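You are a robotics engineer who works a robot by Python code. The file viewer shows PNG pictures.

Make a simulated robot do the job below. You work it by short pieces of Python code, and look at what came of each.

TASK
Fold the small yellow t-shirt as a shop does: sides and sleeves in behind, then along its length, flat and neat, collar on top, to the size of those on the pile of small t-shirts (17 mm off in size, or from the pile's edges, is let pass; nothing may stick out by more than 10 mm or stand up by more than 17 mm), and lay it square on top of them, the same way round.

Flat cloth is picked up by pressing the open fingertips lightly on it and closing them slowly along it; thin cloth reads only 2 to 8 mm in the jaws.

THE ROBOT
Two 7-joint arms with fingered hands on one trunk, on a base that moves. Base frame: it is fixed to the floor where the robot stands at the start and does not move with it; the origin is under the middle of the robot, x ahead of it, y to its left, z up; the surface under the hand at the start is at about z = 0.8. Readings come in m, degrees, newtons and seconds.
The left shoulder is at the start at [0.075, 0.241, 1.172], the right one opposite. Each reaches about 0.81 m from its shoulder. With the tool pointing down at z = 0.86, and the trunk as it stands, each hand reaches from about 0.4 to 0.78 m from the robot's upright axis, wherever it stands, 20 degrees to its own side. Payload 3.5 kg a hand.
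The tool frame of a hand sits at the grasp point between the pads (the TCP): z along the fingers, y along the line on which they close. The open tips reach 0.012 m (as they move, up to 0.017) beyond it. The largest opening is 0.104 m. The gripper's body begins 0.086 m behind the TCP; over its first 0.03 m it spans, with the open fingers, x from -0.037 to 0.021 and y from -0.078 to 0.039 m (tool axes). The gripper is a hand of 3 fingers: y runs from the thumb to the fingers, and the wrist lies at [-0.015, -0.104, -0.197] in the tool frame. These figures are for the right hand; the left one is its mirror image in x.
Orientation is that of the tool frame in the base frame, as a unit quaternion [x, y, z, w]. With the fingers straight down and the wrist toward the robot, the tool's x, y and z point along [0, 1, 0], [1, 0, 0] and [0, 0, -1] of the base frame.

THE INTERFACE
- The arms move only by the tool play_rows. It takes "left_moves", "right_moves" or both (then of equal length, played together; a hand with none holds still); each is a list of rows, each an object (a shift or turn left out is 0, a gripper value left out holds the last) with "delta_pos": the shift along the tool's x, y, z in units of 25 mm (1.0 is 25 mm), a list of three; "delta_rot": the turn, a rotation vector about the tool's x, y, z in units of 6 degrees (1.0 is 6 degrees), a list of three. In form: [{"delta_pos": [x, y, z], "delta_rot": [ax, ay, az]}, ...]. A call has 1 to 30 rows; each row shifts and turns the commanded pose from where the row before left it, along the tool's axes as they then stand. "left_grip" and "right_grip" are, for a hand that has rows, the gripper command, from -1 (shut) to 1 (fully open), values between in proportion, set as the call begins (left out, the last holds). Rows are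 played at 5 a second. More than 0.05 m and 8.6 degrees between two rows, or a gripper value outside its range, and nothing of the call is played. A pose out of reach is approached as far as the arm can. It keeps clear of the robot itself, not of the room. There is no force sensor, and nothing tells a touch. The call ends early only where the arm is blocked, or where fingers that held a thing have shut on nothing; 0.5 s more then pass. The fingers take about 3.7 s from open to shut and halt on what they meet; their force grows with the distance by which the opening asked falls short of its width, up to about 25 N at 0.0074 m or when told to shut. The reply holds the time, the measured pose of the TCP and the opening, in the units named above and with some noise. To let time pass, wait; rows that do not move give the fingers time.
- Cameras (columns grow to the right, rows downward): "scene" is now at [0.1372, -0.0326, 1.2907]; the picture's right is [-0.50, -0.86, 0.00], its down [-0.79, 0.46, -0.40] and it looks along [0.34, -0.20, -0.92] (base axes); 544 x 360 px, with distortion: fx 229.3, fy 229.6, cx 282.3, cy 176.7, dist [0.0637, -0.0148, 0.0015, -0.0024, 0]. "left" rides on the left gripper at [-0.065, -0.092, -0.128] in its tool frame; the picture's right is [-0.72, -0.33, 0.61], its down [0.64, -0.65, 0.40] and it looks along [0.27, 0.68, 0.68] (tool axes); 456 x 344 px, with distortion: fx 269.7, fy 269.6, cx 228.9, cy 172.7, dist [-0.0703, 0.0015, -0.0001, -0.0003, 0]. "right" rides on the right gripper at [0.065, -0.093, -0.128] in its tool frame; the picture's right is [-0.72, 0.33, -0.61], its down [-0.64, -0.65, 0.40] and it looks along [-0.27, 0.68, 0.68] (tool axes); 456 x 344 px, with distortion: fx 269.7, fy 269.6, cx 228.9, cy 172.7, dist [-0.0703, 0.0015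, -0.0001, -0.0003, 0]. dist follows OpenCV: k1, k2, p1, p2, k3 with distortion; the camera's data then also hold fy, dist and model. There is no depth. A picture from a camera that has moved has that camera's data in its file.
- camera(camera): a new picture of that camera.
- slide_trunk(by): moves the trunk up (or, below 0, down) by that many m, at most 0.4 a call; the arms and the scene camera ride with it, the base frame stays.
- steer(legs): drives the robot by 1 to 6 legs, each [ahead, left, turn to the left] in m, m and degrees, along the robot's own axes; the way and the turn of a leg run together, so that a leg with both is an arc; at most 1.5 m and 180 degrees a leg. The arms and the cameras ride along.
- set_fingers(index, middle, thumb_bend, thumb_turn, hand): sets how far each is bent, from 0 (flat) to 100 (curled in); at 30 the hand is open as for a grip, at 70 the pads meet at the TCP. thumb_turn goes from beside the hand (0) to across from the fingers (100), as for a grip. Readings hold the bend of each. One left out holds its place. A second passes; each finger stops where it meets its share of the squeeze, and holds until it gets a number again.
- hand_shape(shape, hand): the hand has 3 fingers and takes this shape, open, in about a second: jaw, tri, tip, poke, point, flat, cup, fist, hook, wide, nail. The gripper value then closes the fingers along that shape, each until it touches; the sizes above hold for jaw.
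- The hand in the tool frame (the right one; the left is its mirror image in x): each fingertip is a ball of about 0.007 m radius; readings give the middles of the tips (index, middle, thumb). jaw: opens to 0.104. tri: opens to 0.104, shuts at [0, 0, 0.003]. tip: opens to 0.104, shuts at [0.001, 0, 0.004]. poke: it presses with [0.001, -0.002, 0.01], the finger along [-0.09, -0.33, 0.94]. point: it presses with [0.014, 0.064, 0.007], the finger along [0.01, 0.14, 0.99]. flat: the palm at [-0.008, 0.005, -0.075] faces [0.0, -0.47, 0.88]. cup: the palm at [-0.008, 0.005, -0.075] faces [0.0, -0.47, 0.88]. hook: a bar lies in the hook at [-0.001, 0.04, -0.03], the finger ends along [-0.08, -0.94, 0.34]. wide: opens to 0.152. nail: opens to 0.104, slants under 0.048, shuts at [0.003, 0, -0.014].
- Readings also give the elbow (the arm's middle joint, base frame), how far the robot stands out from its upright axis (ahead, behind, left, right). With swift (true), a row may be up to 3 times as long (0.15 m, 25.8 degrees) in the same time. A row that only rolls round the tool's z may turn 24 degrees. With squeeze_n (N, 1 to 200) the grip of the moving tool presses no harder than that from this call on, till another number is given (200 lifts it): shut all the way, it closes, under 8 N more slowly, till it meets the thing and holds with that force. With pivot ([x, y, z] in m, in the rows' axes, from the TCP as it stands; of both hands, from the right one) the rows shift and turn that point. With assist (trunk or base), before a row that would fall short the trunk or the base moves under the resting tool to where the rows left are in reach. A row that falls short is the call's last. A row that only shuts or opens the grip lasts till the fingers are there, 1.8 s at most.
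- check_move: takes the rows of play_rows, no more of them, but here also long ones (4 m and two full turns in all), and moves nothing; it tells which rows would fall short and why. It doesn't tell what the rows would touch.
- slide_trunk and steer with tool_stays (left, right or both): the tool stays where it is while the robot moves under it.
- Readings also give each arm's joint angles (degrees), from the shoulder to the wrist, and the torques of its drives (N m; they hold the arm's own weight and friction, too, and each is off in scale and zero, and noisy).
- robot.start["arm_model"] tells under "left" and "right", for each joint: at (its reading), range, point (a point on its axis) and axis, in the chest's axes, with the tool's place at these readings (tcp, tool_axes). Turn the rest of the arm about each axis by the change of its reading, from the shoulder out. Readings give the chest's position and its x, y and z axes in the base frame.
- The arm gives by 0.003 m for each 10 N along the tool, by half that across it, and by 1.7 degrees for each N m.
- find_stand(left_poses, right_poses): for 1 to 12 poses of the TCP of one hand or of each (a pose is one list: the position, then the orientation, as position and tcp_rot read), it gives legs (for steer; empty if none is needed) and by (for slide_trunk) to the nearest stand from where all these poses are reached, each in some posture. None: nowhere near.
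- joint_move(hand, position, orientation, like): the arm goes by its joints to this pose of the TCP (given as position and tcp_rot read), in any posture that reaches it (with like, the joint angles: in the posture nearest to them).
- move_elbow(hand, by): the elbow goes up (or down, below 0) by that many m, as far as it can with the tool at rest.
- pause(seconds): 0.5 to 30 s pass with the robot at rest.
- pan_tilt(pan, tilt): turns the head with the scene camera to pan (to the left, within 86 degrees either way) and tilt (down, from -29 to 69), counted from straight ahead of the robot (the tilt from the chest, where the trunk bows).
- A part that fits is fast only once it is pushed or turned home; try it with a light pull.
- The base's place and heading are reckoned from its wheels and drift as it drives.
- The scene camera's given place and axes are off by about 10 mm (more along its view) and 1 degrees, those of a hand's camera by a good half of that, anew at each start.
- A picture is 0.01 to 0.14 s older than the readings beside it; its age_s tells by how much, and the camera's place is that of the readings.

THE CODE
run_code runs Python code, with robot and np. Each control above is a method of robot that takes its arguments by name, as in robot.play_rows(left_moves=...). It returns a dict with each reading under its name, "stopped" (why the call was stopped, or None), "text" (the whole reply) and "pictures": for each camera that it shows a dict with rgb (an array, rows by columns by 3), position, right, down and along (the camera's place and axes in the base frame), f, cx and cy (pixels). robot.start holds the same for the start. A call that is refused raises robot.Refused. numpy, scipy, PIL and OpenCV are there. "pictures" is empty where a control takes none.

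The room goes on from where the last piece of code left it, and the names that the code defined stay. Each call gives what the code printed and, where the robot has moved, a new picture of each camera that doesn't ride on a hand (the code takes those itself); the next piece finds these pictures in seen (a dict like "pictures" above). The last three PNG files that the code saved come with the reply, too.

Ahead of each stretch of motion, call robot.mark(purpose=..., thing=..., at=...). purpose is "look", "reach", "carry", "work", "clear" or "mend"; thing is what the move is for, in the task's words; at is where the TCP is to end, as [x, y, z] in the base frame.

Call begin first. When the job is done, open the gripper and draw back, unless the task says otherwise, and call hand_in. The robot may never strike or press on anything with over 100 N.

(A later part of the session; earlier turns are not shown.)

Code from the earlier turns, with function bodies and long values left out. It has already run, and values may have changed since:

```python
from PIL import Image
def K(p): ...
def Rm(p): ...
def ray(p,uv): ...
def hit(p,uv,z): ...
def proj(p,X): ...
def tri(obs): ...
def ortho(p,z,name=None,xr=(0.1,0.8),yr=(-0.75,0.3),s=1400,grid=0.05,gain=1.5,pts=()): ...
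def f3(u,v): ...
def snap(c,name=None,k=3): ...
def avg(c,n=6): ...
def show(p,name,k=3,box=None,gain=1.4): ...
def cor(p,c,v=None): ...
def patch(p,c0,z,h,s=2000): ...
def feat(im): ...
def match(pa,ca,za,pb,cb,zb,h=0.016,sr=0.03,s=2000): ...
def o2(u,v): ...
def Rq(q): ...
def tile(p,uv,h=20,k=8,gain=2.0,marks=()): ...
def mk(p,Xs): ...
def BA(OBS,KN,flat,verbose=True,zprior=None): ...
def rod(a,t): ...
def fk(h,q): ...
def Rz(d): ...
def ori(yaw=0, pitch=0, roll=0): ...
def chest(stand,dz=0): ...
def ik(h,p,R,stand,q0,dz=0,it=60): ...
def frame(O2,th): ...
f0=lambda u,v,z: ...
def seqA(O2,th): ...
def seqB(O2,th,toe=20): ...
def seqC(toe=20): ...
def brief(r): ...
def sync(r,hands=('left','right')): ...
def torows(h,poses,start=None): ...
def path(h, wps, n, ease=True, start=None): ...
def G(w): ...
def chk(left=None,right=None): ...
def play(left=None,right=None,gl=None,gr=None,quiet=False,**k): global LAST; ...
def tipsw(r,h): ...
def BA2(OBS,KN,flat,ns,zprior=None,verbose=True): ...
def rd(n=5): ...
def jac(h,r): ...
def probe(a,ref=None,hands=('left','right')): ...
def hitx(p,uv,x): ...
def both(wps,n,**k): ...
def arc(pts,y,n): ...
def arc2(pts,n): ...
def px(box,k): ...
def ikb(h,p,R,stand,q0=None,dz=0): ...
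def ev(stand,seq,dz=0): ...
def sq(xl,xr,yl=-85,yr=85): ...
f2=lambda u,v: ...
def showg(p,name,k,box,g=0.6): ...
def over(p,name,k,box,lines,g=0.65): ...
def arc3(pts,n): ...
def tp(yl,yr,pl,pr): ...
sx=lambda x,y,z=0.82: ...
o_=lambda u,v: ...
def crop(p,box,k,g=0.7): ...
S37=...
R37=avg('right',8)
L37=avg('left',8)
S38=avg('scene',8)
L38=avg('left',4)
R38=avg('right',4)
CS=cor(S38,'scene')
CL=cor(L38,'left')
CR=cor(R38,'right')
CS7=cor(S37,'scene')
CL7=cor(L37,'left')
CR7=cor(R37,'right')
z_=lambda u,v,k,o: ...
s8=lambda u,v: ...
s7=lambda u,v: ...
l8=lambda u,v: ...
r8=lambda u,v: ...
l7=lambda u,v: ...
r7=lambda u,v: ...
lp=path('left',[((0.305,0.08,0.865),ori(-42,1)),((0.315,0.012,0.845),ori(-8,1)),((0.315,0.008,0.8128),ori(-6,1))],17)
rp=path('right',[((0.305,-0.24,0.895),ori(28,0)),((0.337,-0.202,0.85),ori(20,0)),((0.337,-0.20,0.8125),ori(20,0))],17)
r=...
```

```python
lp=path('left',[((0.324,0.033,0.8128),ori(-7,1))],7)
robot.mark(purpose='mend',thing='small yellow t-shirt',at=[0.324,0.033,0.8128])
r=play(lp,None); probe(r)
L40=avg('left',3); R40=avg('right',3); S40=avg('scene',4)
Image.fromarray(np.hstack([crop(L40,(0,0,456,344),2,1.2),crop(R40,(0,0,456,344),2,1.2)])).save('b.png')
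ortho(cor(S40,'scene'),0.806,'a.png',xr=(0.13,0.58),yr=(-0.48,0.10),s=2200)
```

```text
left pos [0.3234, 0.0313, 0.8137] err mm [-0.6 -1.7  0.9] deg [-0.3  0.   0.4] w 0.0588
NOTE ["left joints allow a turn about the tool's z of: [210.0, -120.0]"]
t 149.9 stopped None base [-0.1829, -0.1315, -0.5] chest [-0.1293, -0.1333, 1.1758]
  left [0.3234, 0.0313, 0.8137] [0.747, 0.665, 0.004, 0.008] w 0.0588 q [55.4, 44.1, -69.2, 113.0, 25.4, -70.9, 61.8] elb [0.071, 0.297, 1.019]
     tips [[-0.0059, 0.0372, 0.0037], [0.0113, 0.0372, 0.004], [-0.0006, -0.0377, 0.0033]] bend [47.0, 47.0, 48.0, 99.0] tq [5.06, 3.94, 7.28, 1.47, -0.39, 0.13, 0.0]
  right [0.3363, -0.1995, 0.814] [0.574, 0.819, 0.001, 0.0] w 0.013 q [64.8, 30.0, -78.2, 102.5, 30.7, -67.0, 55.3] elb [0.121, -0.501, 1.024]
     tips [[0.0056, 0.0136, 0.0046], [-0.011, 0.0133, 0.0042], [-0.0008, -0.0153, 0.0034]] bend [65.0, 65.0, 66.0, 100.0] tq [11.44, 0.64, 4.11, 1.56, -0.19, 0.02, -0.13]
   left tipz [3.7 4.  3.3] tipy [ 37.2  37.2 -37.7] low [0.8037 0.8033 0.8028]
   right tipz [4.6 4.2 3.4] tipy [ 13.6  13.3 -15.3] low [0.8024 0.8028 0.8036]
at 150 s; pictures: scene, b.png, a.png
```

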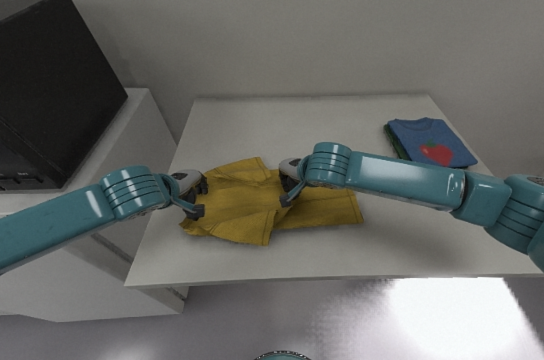

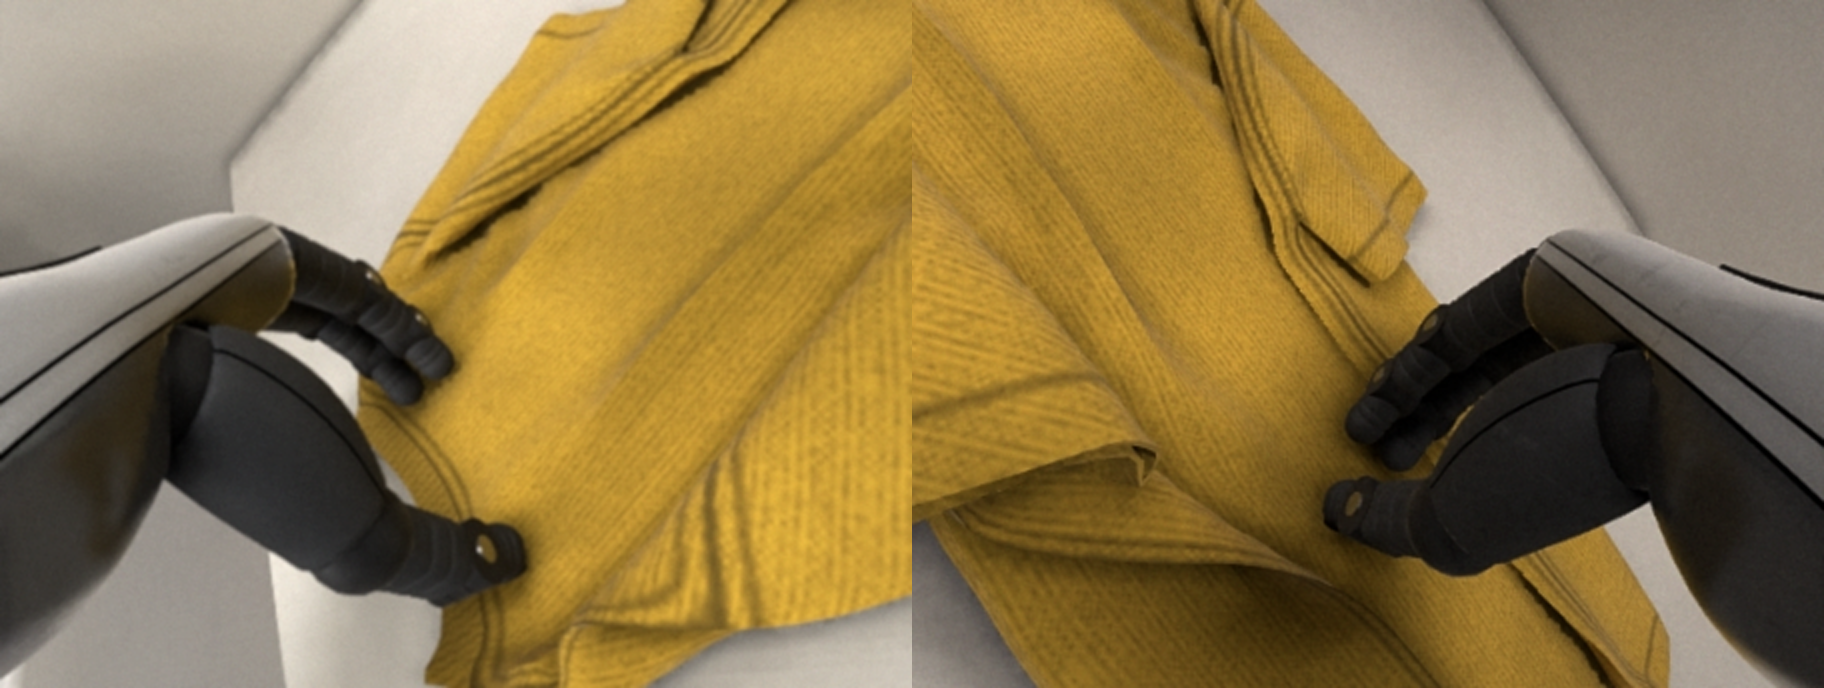

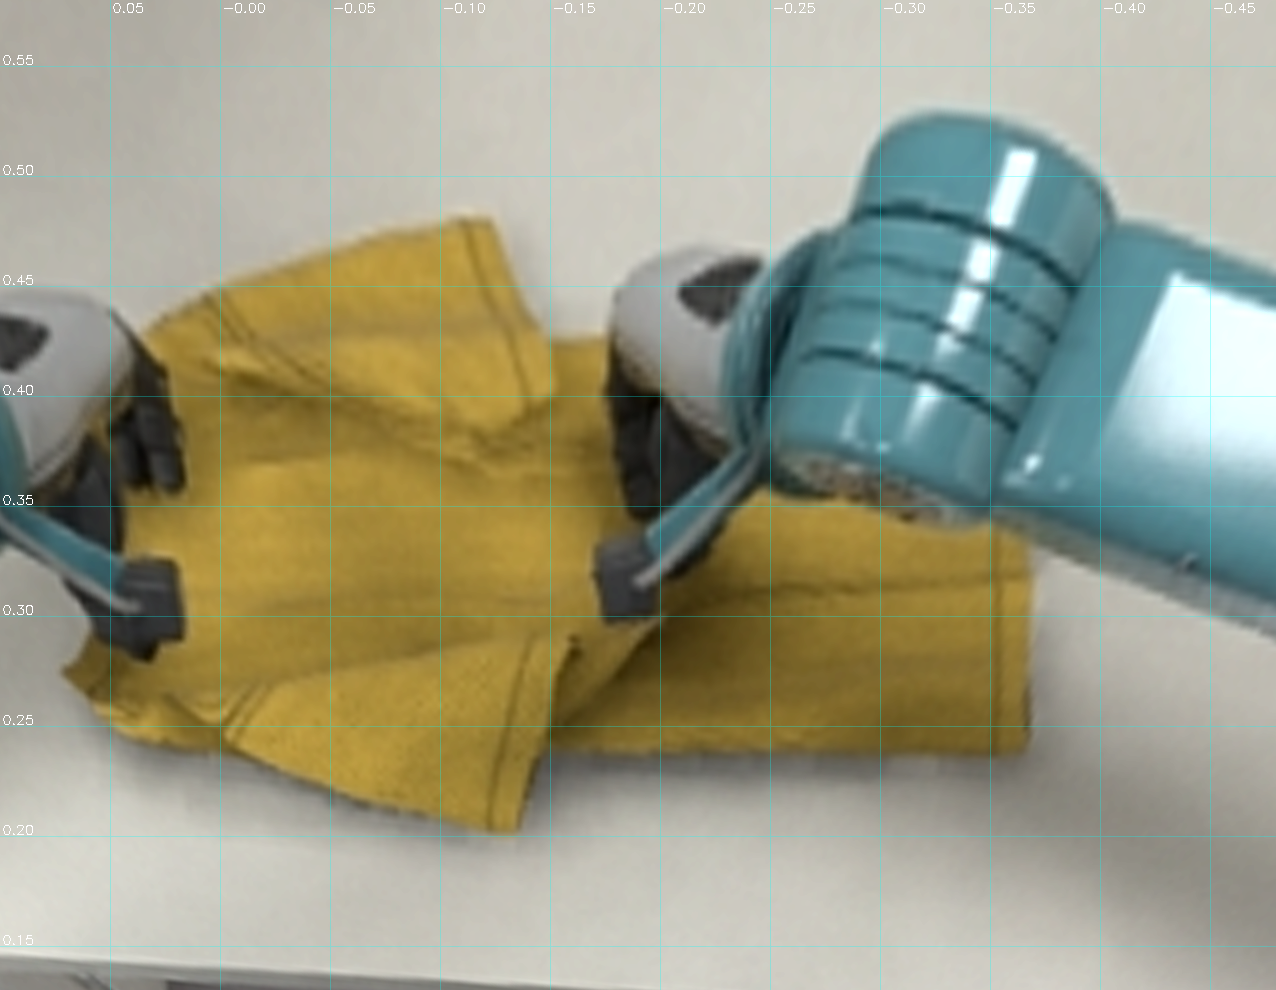

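```python
lp=path('left',[((0.324,0.033,0.835),ori(-7,1)),((0.36,0.08,0.875),ori(-18,0)),((0.41,0.125,0.89),ori(-27,0))],14)
rp=path('right',[((0.335,-0.20,0.845),ori(20,0)),((0.295,-0.175,0.885),ori(23,3)),((0.235,-0.128,0.878),ori(27,7)),((0.216,-0.115,0.848),ori(28,8))],14)
r=chk(lp,rp)
if 'every row is in reach' in r['text']:
    robot.mark(purpose='mend',thing='near sleeve of the small yellow t-shirt',at=[0.216,-0.115,0.848])
    r=play(lp,rp,gl=G(0.036),gr=G(0.036)); probe(r)
    L41=avg('left',3); R41=avg('right',3); S41=avg('scene',6)
    Image.fromarray(np.hstack([crop(L41,(0,0,456,344),2,1.2),crop(R41,(0,0,456,344),2,1.2)])).save('b.png')
    ortho(cor(S41,'scene'),0.804,'a.png',xr=(0.13,0.58),yr=(-0.48,0.10),s=2200)
    ortho(cor(R41,'right'),0.803,'c.png',xr=(0.15,0.32),yr=(-0.2,0.0),s=5000,grid=0.01,gain=1.0,pts=list(tipsw(r,'right')))
```

```text
every row is in reach
left fingertips at the last pose, as now bent (base frame): [[0.441, 0.103, 0.887], [0.448, 0.118, 0.886], [0.376, 0.141, 0.887]]
right fingertips at the last pose, as now bent (base frame): [[0.226, -0.103, 0.846], [0.234, -0.118, 0.846], [0.203, -0.122, 0.843]]
left pos [0.41, 0.1254, 0.8896] err mm [ 0.   0.4 -0.4] deg [-0.1  0.1  0.1] w 0.035
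right pos [0.2149, -0.1151, 0.8482] err mm [-1.1 -0.1  0.2] deg [-0.3  0.3 -0.1] w 0.0367
NOTE ["left joints allow a turn about the tool's z of: [80.0, -150.0]", "right joints allow a turn about the tool's z of: [40.0, -240.0]"]
t 153.0 stopped None base [-0.1829, -0.1315, -0.5] chest [-0.1288, -0.1333, 1.1754]
  left [0.41, 0.1254, 0.8896] [0.852, 0.523, -0.001, 0.0] w 0.035 q [70.0, 51.4, -64.3, 91.1, 66.4, -56.1, 10.4] elb [0.081, 0.326, 1.083]
     tips [[-0.0066, 0.0259, 0.0043], [0.0114, 0.0249, 0.0044], [-0.0002, -0.0262, 0.0038]] bend [56.0, 56.0, 57.0, 100.0] tq [6.76, 2.45, 9.25, 1.54, -0.04, 0.87, 0.22]
  right [0.2149, -0.1151, 0.8482] [0.515, 0.855, 0.056, 0.035] w 0.0367 q [61.6, 23.1, -86.3, 125.1, 13.7, -83.1, 68.6] elb [0.121, -0.467, 0.999]
     tips [[0.0065, 0.0252, 0.0041], [-0.0112, 0.0251, 0.0031], [0.0001, -0.0254, 0.0031]] bend [56.0, 56.0, 56.0, 100.0] tq [9.95, -1.12, 4.55, 3.14, -0.71, 0.3, -0.02]
   left tipz [4.3 4.4 3.8] tipy [ 25.9  24.9 -26.2] low [0.8783 0.8782 0.8788]
   right tipz [4.1 3.1 3.1] tipy [ 25.2  25.1 -25.4] low [0.8404 0.8415 0.8348]
at 153 s; pictures: scene, b.png, a.png, c.png
```

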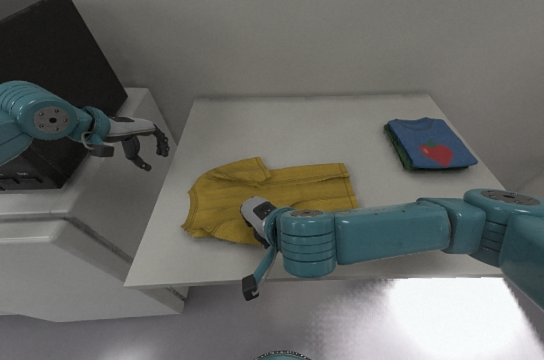

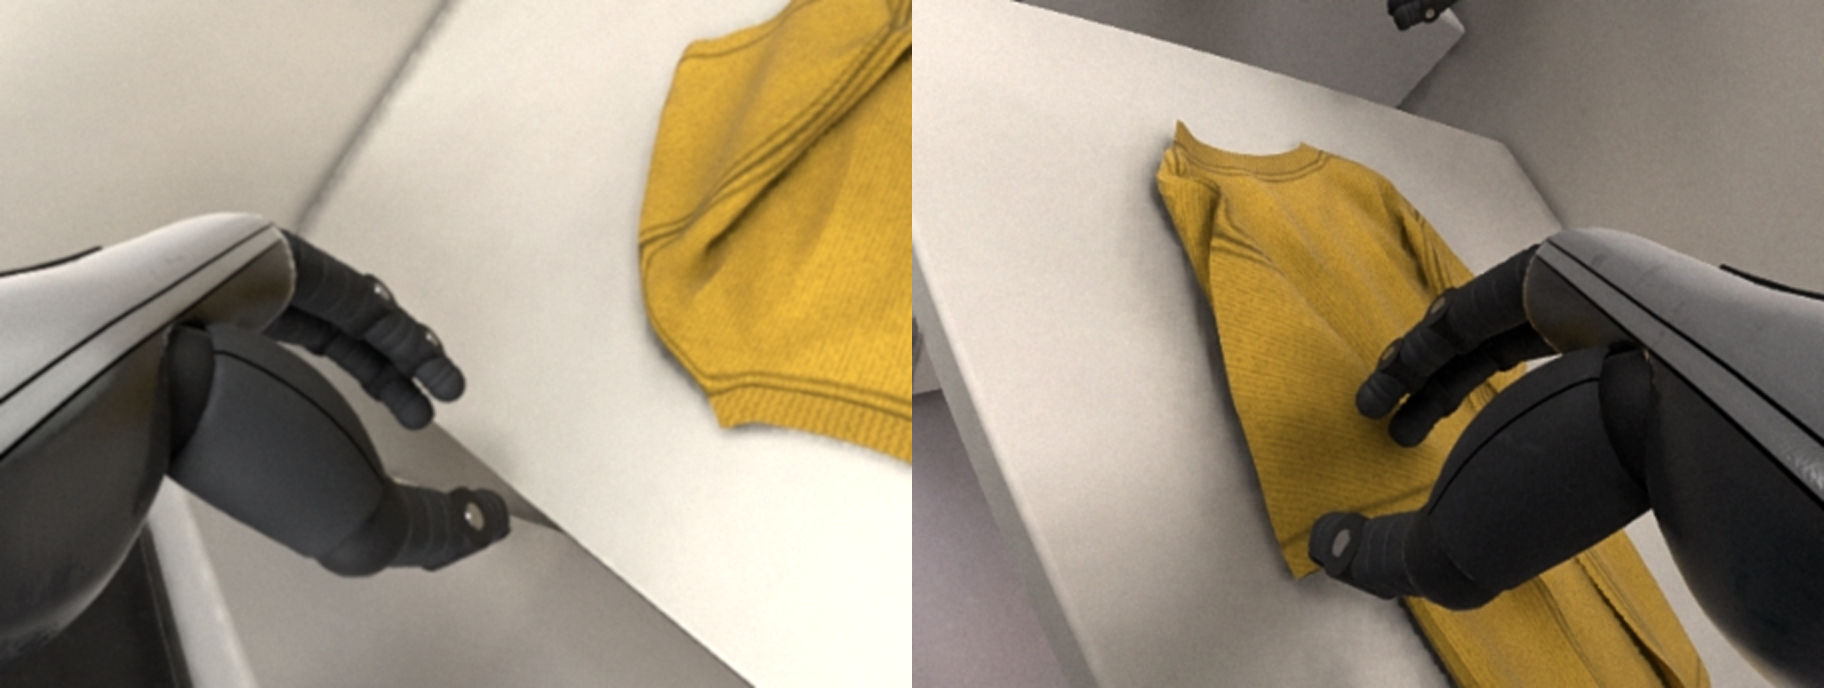

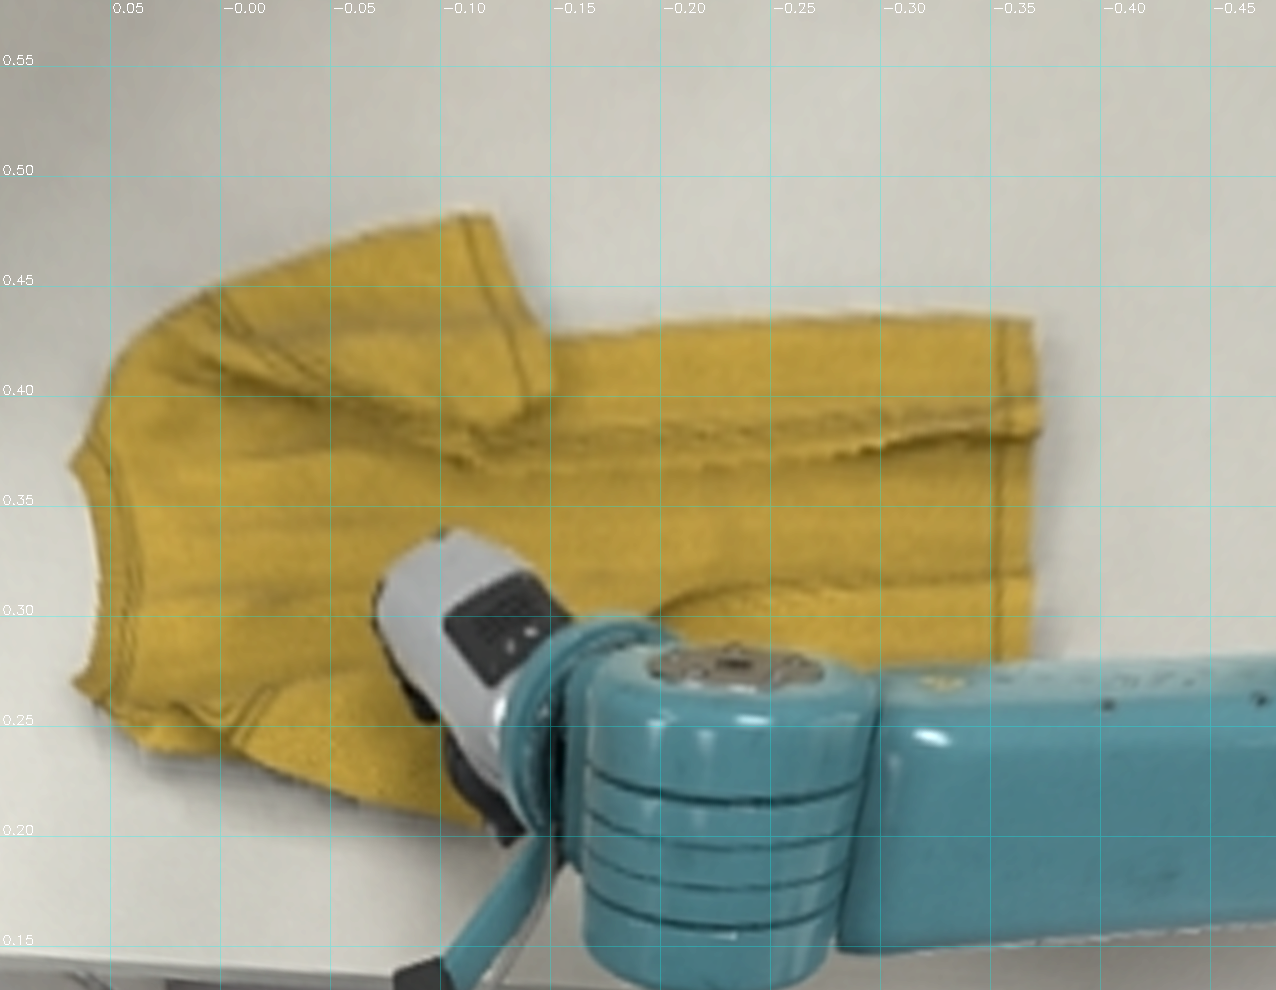

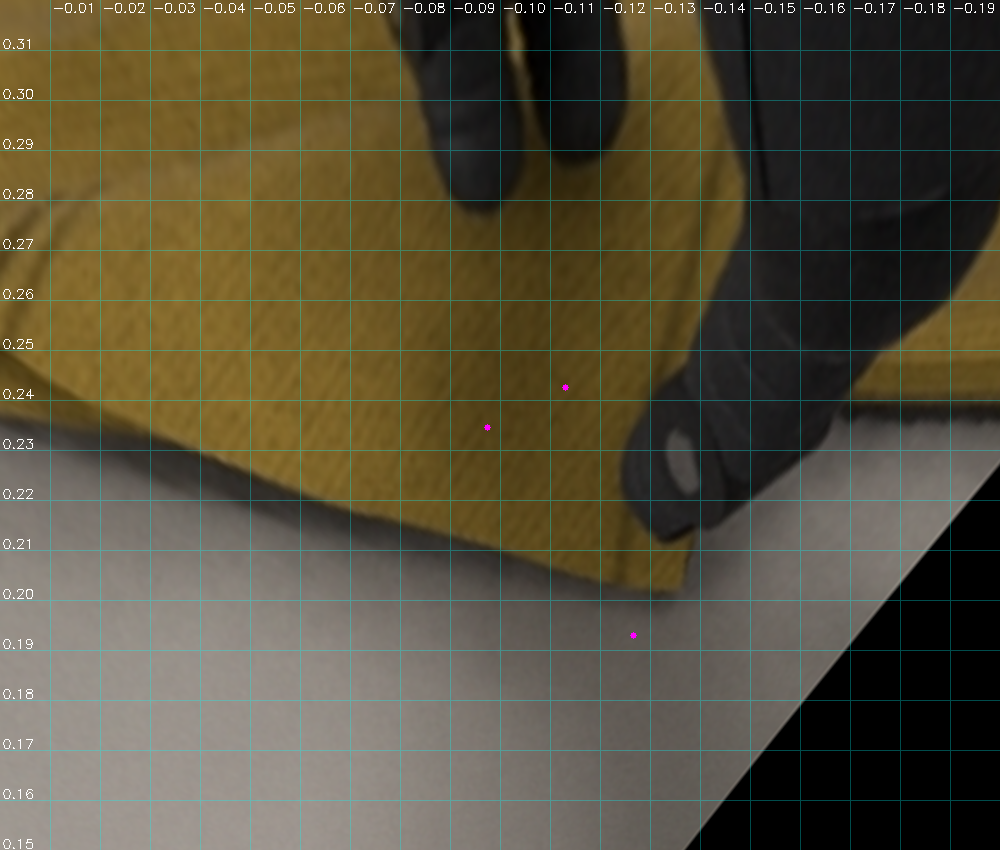

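```python
robot.mark(purpose='mend',thing='near sleeve of the small yellow t-shirt',at=[0.218,-0.114,0.812])
r=play(None,path('right',[((0.214,-0.116,0.8138),ori(28,8))],6),quiet=True); probe(r,hands=('right',))
Ra=avg('right',2)
r=play(None,path('right',[((0.2185,-0.1138,0.8118),ori(28,7))],7,ease=False),gr=-1,quiet=True); probe(r,hands=('right',))
Rb=avg('right',2)
r=play(None,path('right',[((0.214,-0.108,0.845),ori(28,5))],4),quiet=True)
Rc=avg('right',2)
Image.fromarray(np.hstack([crop(q,(90,60,330,344),3,1.0) for q in (Ra,Rb,Rc)])).save('b.png')
```

```text
right pos [0.2138, -0.1157, 0.8163] err mm [-0.2  0.3  2.5] deg [-0.1  0.  -0. ] w 0.037
NOTE ["right joints allow a turn about the tool's z of: [50.0, -60.0]"]
   right tipz [4.1 2.4 3.1] tipy [ 25.2  24.7 -25.4] low [0.8087 0.8103 0.8027]
right pos [0.2182, -0.1128, 0.8154] err mm [-0.3  1.   3.6] deg [ 0.3 -0.3  0.2] w 0.0
NOTE ["right joints allow a turn about the tool's z of: [50.0, -60.0]"]
   right tipz [4.4 5.  3.3] tipy [  2.7   2.4 -11.4] low [0.8044 0.8037 0.8037]
right pos [0.214, -0.1087, 0.8447] err mm [ 0.  -0.7 -0.3] deg [0.1 0.1 0. ] w 0.0
NOTE ["right joints allow a turn about the tool's z of: [40.0, -240.0]"]
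at 159 s; pictures: scene
```

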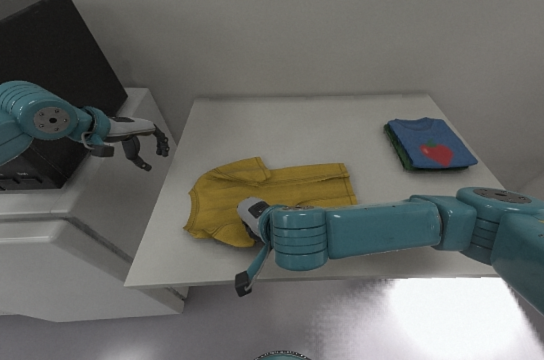

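View b.png

```text
The path b.png is not an absolute path, it should start with `/`. Maybe you meant /b.png?
```

```python
Image.fromarray(np.hstack([crop(q,(90,60,330,344),2,1.0) for q in (Ra,Rb,Rc)])).save('b.png')
S42=avg('scene',6); ortho(cor(S42,'scene'),0.804,'a.png',xr=(0.13,0.58),yr=(-0.48,0.10),s=2200)
```

```text
at 159 s; pictures: b.png, a.png
```

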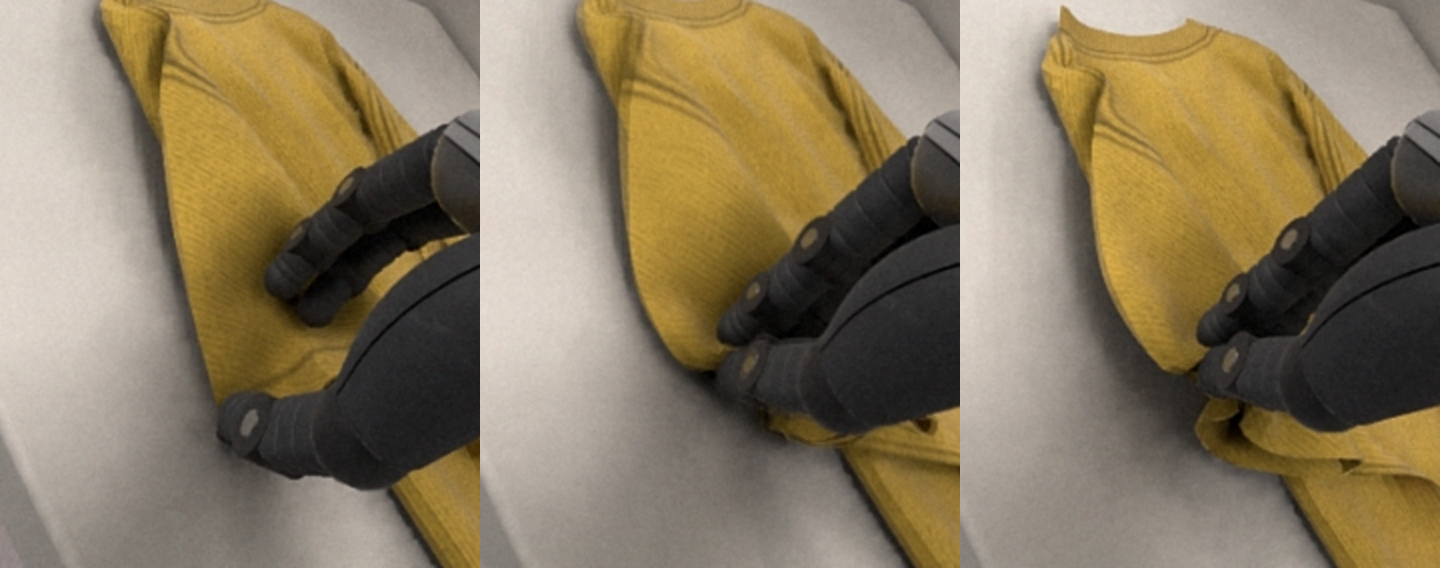

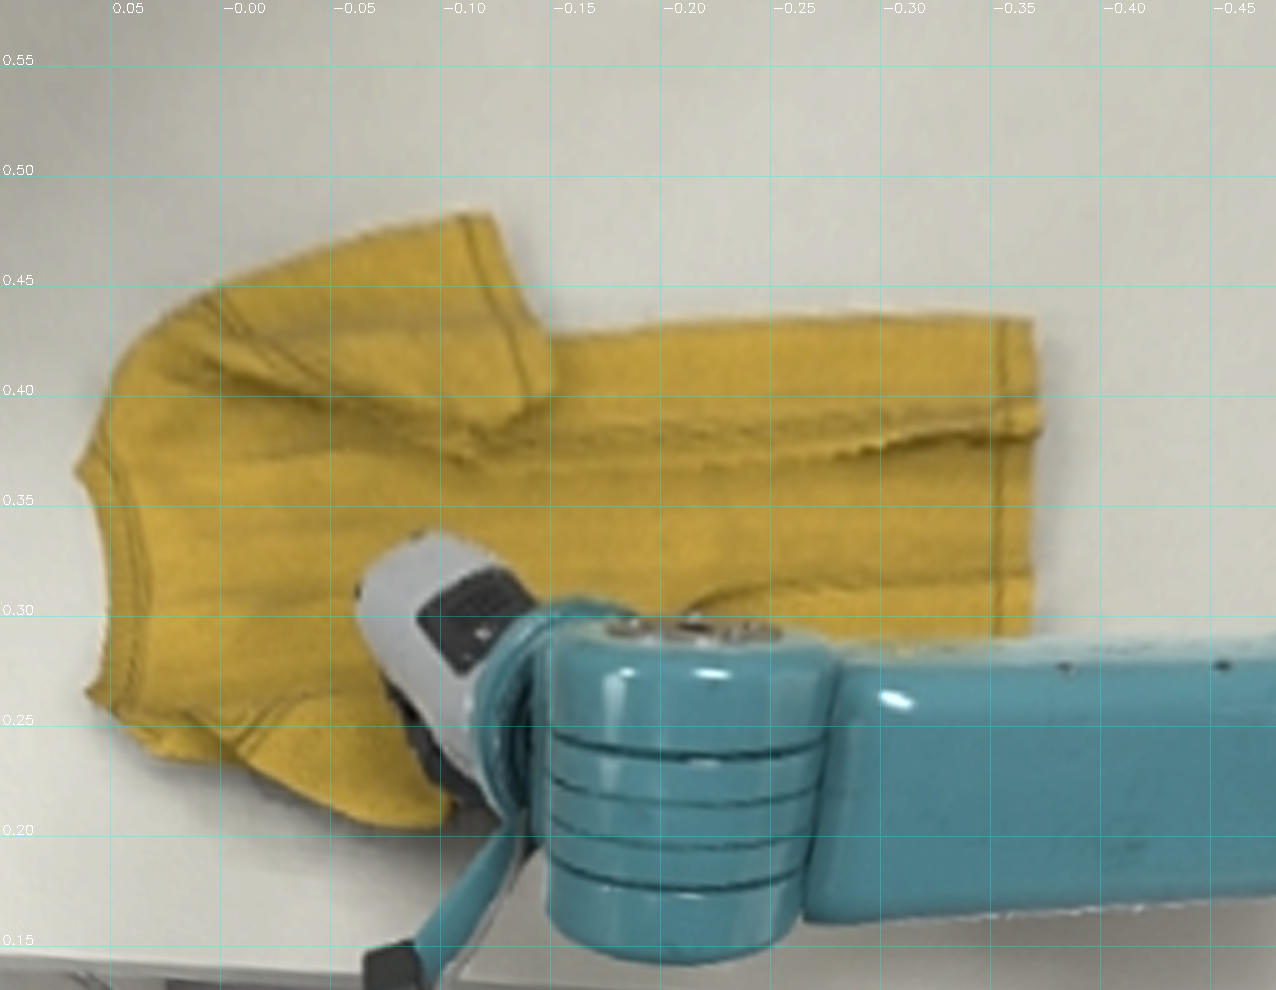

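```python
rp=arc3([(0.214,-0.108,0.845,28,5),(0.218,-0.076,0.905,28,5),(0.255,-0.057,0.935,27,5),(0.32,-0.053,0.918,26,4),(0.366,-0.053,0.868,25,3),(0.381,-0.053,0.835,25,3)],17)
r=chk(None,rp)
if 'every row is in reach' in r['text']:
    robot.mark(purpose='work',thing='near sleeve of the small yellow t-shirt',at=[0.381,-0.053,0.835])
    r=play(None,rp)
    L43=avg('left',3); R43=avg('right',3); S43=avg('scene',6)
    Image.fromarray(np.hstack([crop(L43,(0,0,456,344),2,1.2),crop(R43,(0,0,456,344),2,1.2)])).save('b.png')
    ortho(cor(S43,'scene'),0.806,'a.png',xr=(0.13,0.58),yr=(-0.48,0.10),s=2200)
```

```text
every row is in reach
right fingertips at the last pose, as now bent (base frame): [[0.379, -0.046, 0.831], [0.387, -0.059, 0.831], [0.373, -0.057, 0.831]]
right pos [0.3812, -0.0526, 0.8345] err mm [ 0.2  0.4 -0.5] deg [ 0.1 -0.2  0.2] w 0.0
NOTE ["right joints allow a turn about the tool's z of: [60.0, -70.0]"]
t 163.0 stopped None base [-0.1829, -0.1315, -0.5] chest [-0.1288, -0.1332, 1.1756]
  left [0.4099, 0.1253, 0.8896] [0.852, 0.524, -0.001, 0.0] w 0.035 q [70.0, 51.4, -64.4, 91.1, 66.3, -56.1, 10.6] elb [0.081, 0.326, 1.083]
     tips [[-0.0066, 0.0259, 0.0043], [0.0114, 0.0249, 0.0044], [-0.0002, -0.0262, 0.0038]] bend [56.0, 56.0, 57.0, 100.0] tq [7.02, 2.94, 9.14, 1.52, 0.04, 0.79, 0.16]
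  right [0.3812, -0.0526, 0.8345] [0.536, 0.844, 0.024, 0.015] w 0.0 q [68.9, 3.2, -76.4, 75.8, 29.0, -64.2, 49.0] elb [0.156, -0.364, 1.027]
     tips [[0.0075, 0.0021, 0.0043], [-0.0081, 0.0028, 0.0043], [-0.0002, -0.0088, 0.0043]] bend [70.0, 71.0, 70.0, 100.0] tq [13.79, -1.82, 4.14, 3.05, -0.47, 0.52, 0.03]
at 163 s; pictures: scene, b.png, a.png
```

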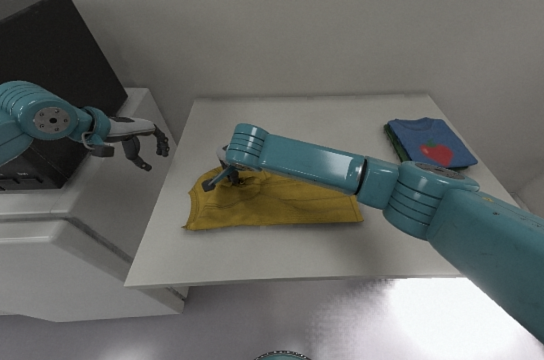

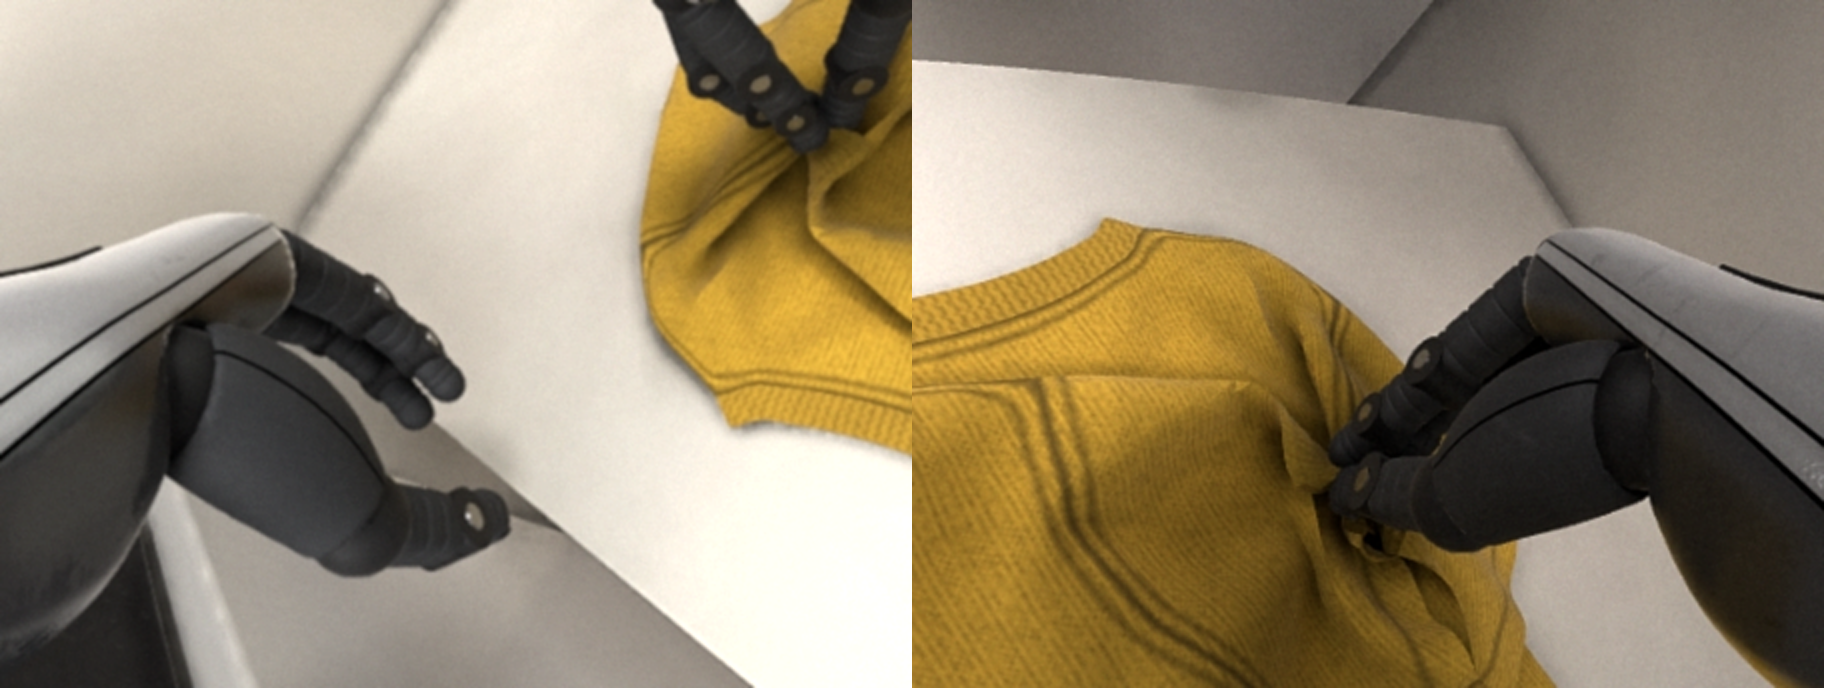

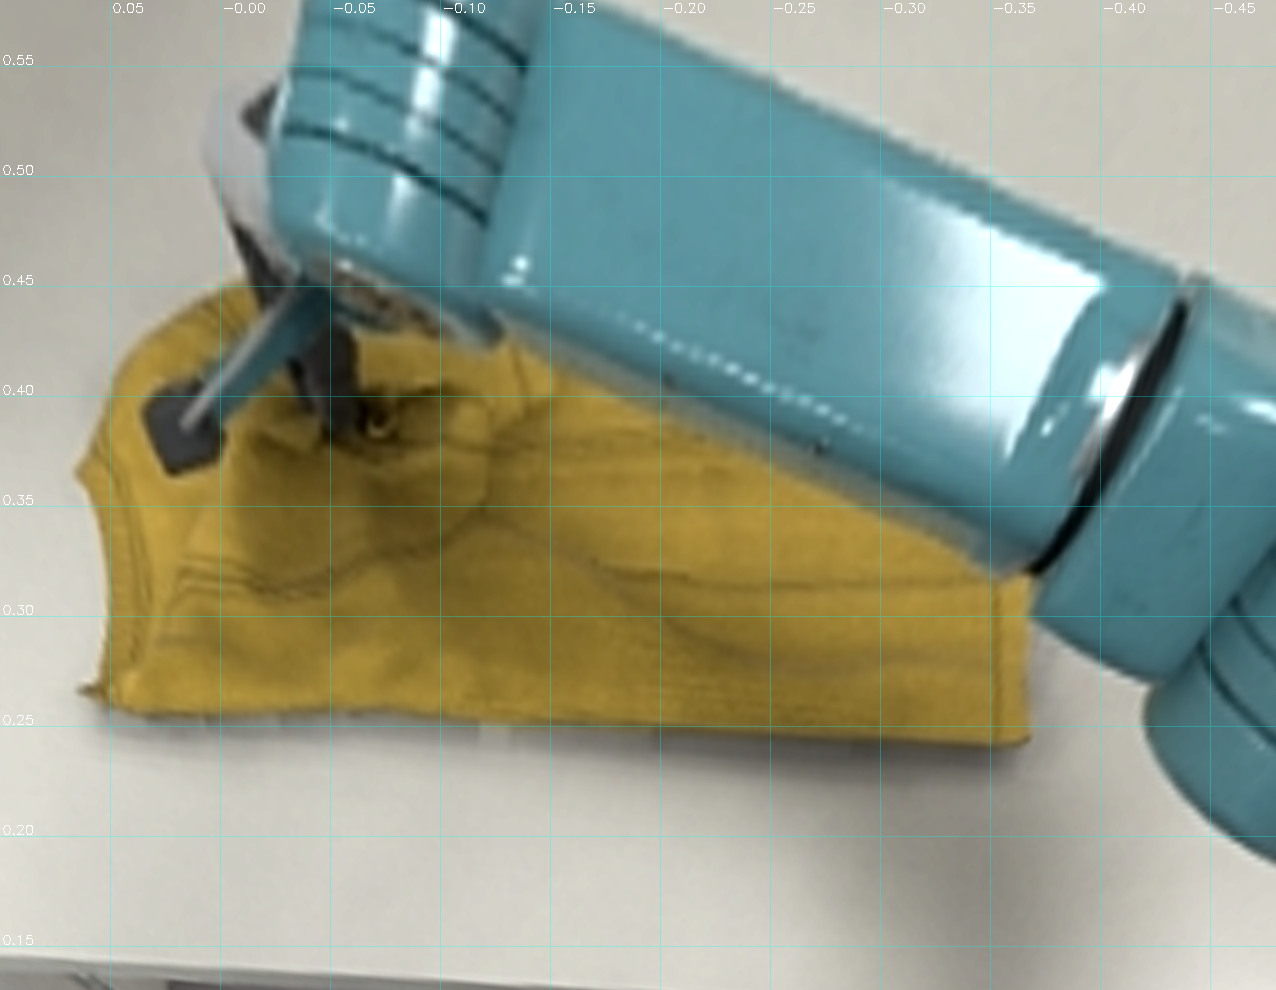

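```python
CS=cor(S43,'scene'); CR=cor(R43,'right'); CL=cor(L43,'left')
def so(x,y,z=0.806): return (CS,proj(CS,[x,y,z])[0])
def op(c,r_,xr=(0.13,0.58),yr=(-0.48,0.10),s=2200): return (xr[1]-r_/s, yr[1]-c/s)
r8=lambda u,v:(CR,z_(u-912,v,2,(0,0))); l8=lambda u,v:(CL,z_(u,v,2,(0,0)))
print(tri([so(*op(183,578)),r8(1053,378)]))
print(tri([so(*op(75,472)),r8(1107,218),l8(731,428)]))
print(tri([so(*op(250,440)),r8(1250,381),l8(812,232)]))
Image.fromarray(crop(S43,(170,150,380,250),7,0.8)).save('c.png')
```

```text
(array([0.33207072, 0.02453926, 0.78367151]), [0.0003, 0.0003])
(array([0.36891667, 0.06873243, 0.80083491]), [0.0008, 0.0003, 0.0008])
(array([ 0.37206997, -0.01248297,  0.81529101]), [0.0037, 0.0035, 0.0024])
at 163 s; pictures: c.png
```

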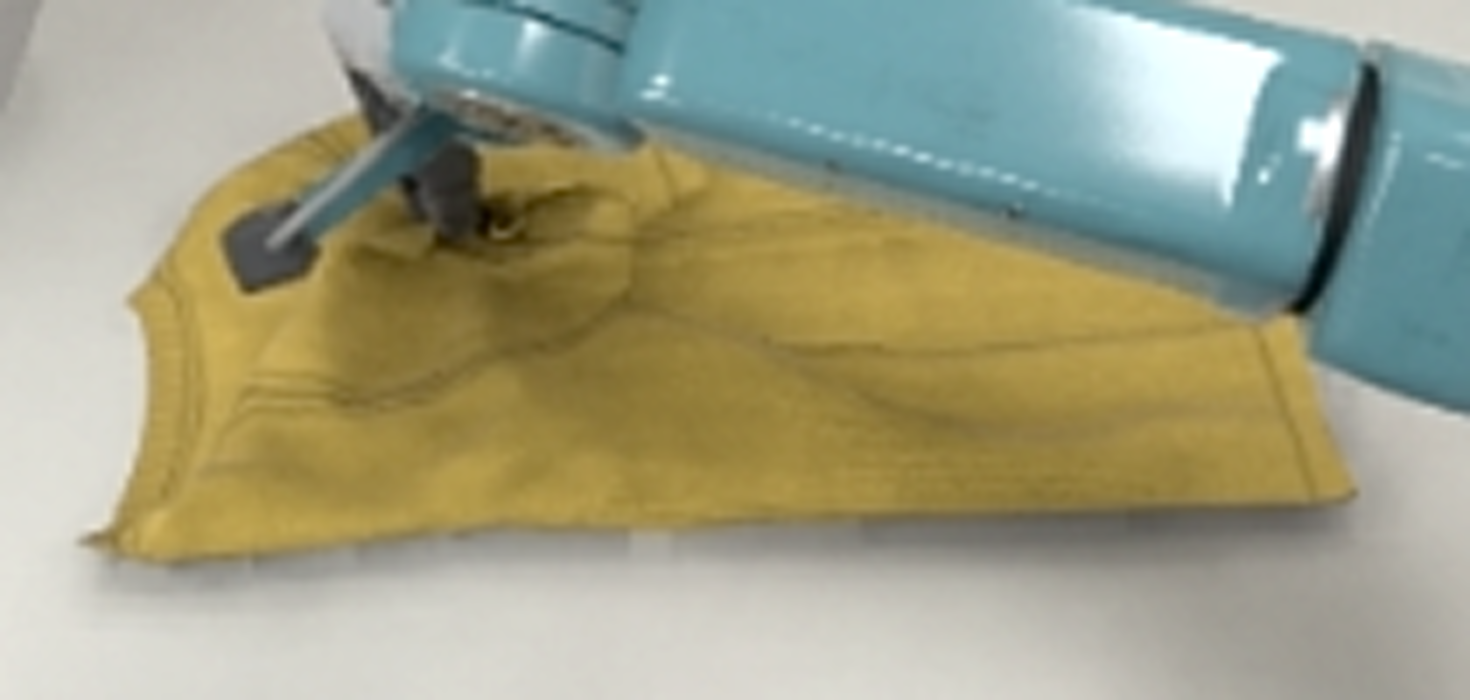

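```python
rp=arc3([(0.381,-0.053,0.835,25,3),(0.345,-0.054,0.885,25,3),(0.29,-0.055,0.917,26,4),(0.24,-0.055,0.925,27,5),(0.198,-0.055,0.917,27,6)],13)
r=chk(None,rp)
if 'every row is in reach' in r['text']:
    robot.mark(purpose='mend',thing='near sleeve of the small yellow t-shirt',at=[0.198,-0.055,0.917])
    r=play(None,rp)
    L44=avg('left',3); R44=avg('right',3); S44=avg('scene',6)
    Image.fromarray(np.hstack([crop(L44,(0,0,456,344),2,1.2),crop(R44,(0,0,456,344),2,1.2)])).save('b.png')
    ortho(cor(S44,'scene'),0.806,'a.png',xr=(0.13,0.58),yr=(-0.48,0.10),s=2200)
    ortho(cor(R44,'right'),0.804,'c.png',xr=(0.15,0.45),yr=(-0.25,0.1),s=3000,grid=0.02,gain=1.0)
```

```text
every row is in reach
right fingertips at the last pose, as now bent (base frame): [[0.196, -0.048, 0.913], [0.205, -0.061, 0.913], [0.191, -0.059, 0.912]]
right pos [0.1984, -0.0554, 0.9169] err mm [ 0.4 -0.4 -0.1] deg [-0.2  0.2  0.2] w 0.0
NOTE ["right joints allow a turn about the tool's z of: [90.0, -240.0]"]
t 166.2 stopped None base [-0.1829, -0.1315, -0.5] chest [-0.1289, -0.1333, 1.176]
  left [0.41, 0.1253, 0.8895] [0.852, 0.524, -0.001, 0.0] w 0.035 q [69.9, 51.3, -64.4, 91.0, 66.3, -56.1, 10.5] elb [0.081, 0.326, 1.083]
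     tips [[-0.0066, 0.0259, 0.0043], [0.0114, 0.0249, 0.0044], [-0.0002, -0.0262, 0.0038]] bend [56.0, 56.0, 57.0, 100.0] tq [6.8, 2.27, 9.22, 1.63, 0.0, 0.74, 0.19]
  right [0.1984, -0.0554, 0.9169] [0.52, 0.852, 0.042, 0.027] w 0.0 q [68.4, 7.7, -81.2, 122.4, 23.3, -97.9, 70.5] elb [0.153, -0.387, 1.024]
     tips [[0.0075, 0.0021, 0.0043], [-0.0081, 0.0028, 0.0043], [-0.0002, -0.0088, 0.0043]] bend [70.0, 71.0, 70.0, 100.0] tq [10.55, -1.58, 4.49, 1.82, -0.67, 0.43, -0.11]
at 167 s; pictures: scene, b.png, a.png, c.png
```

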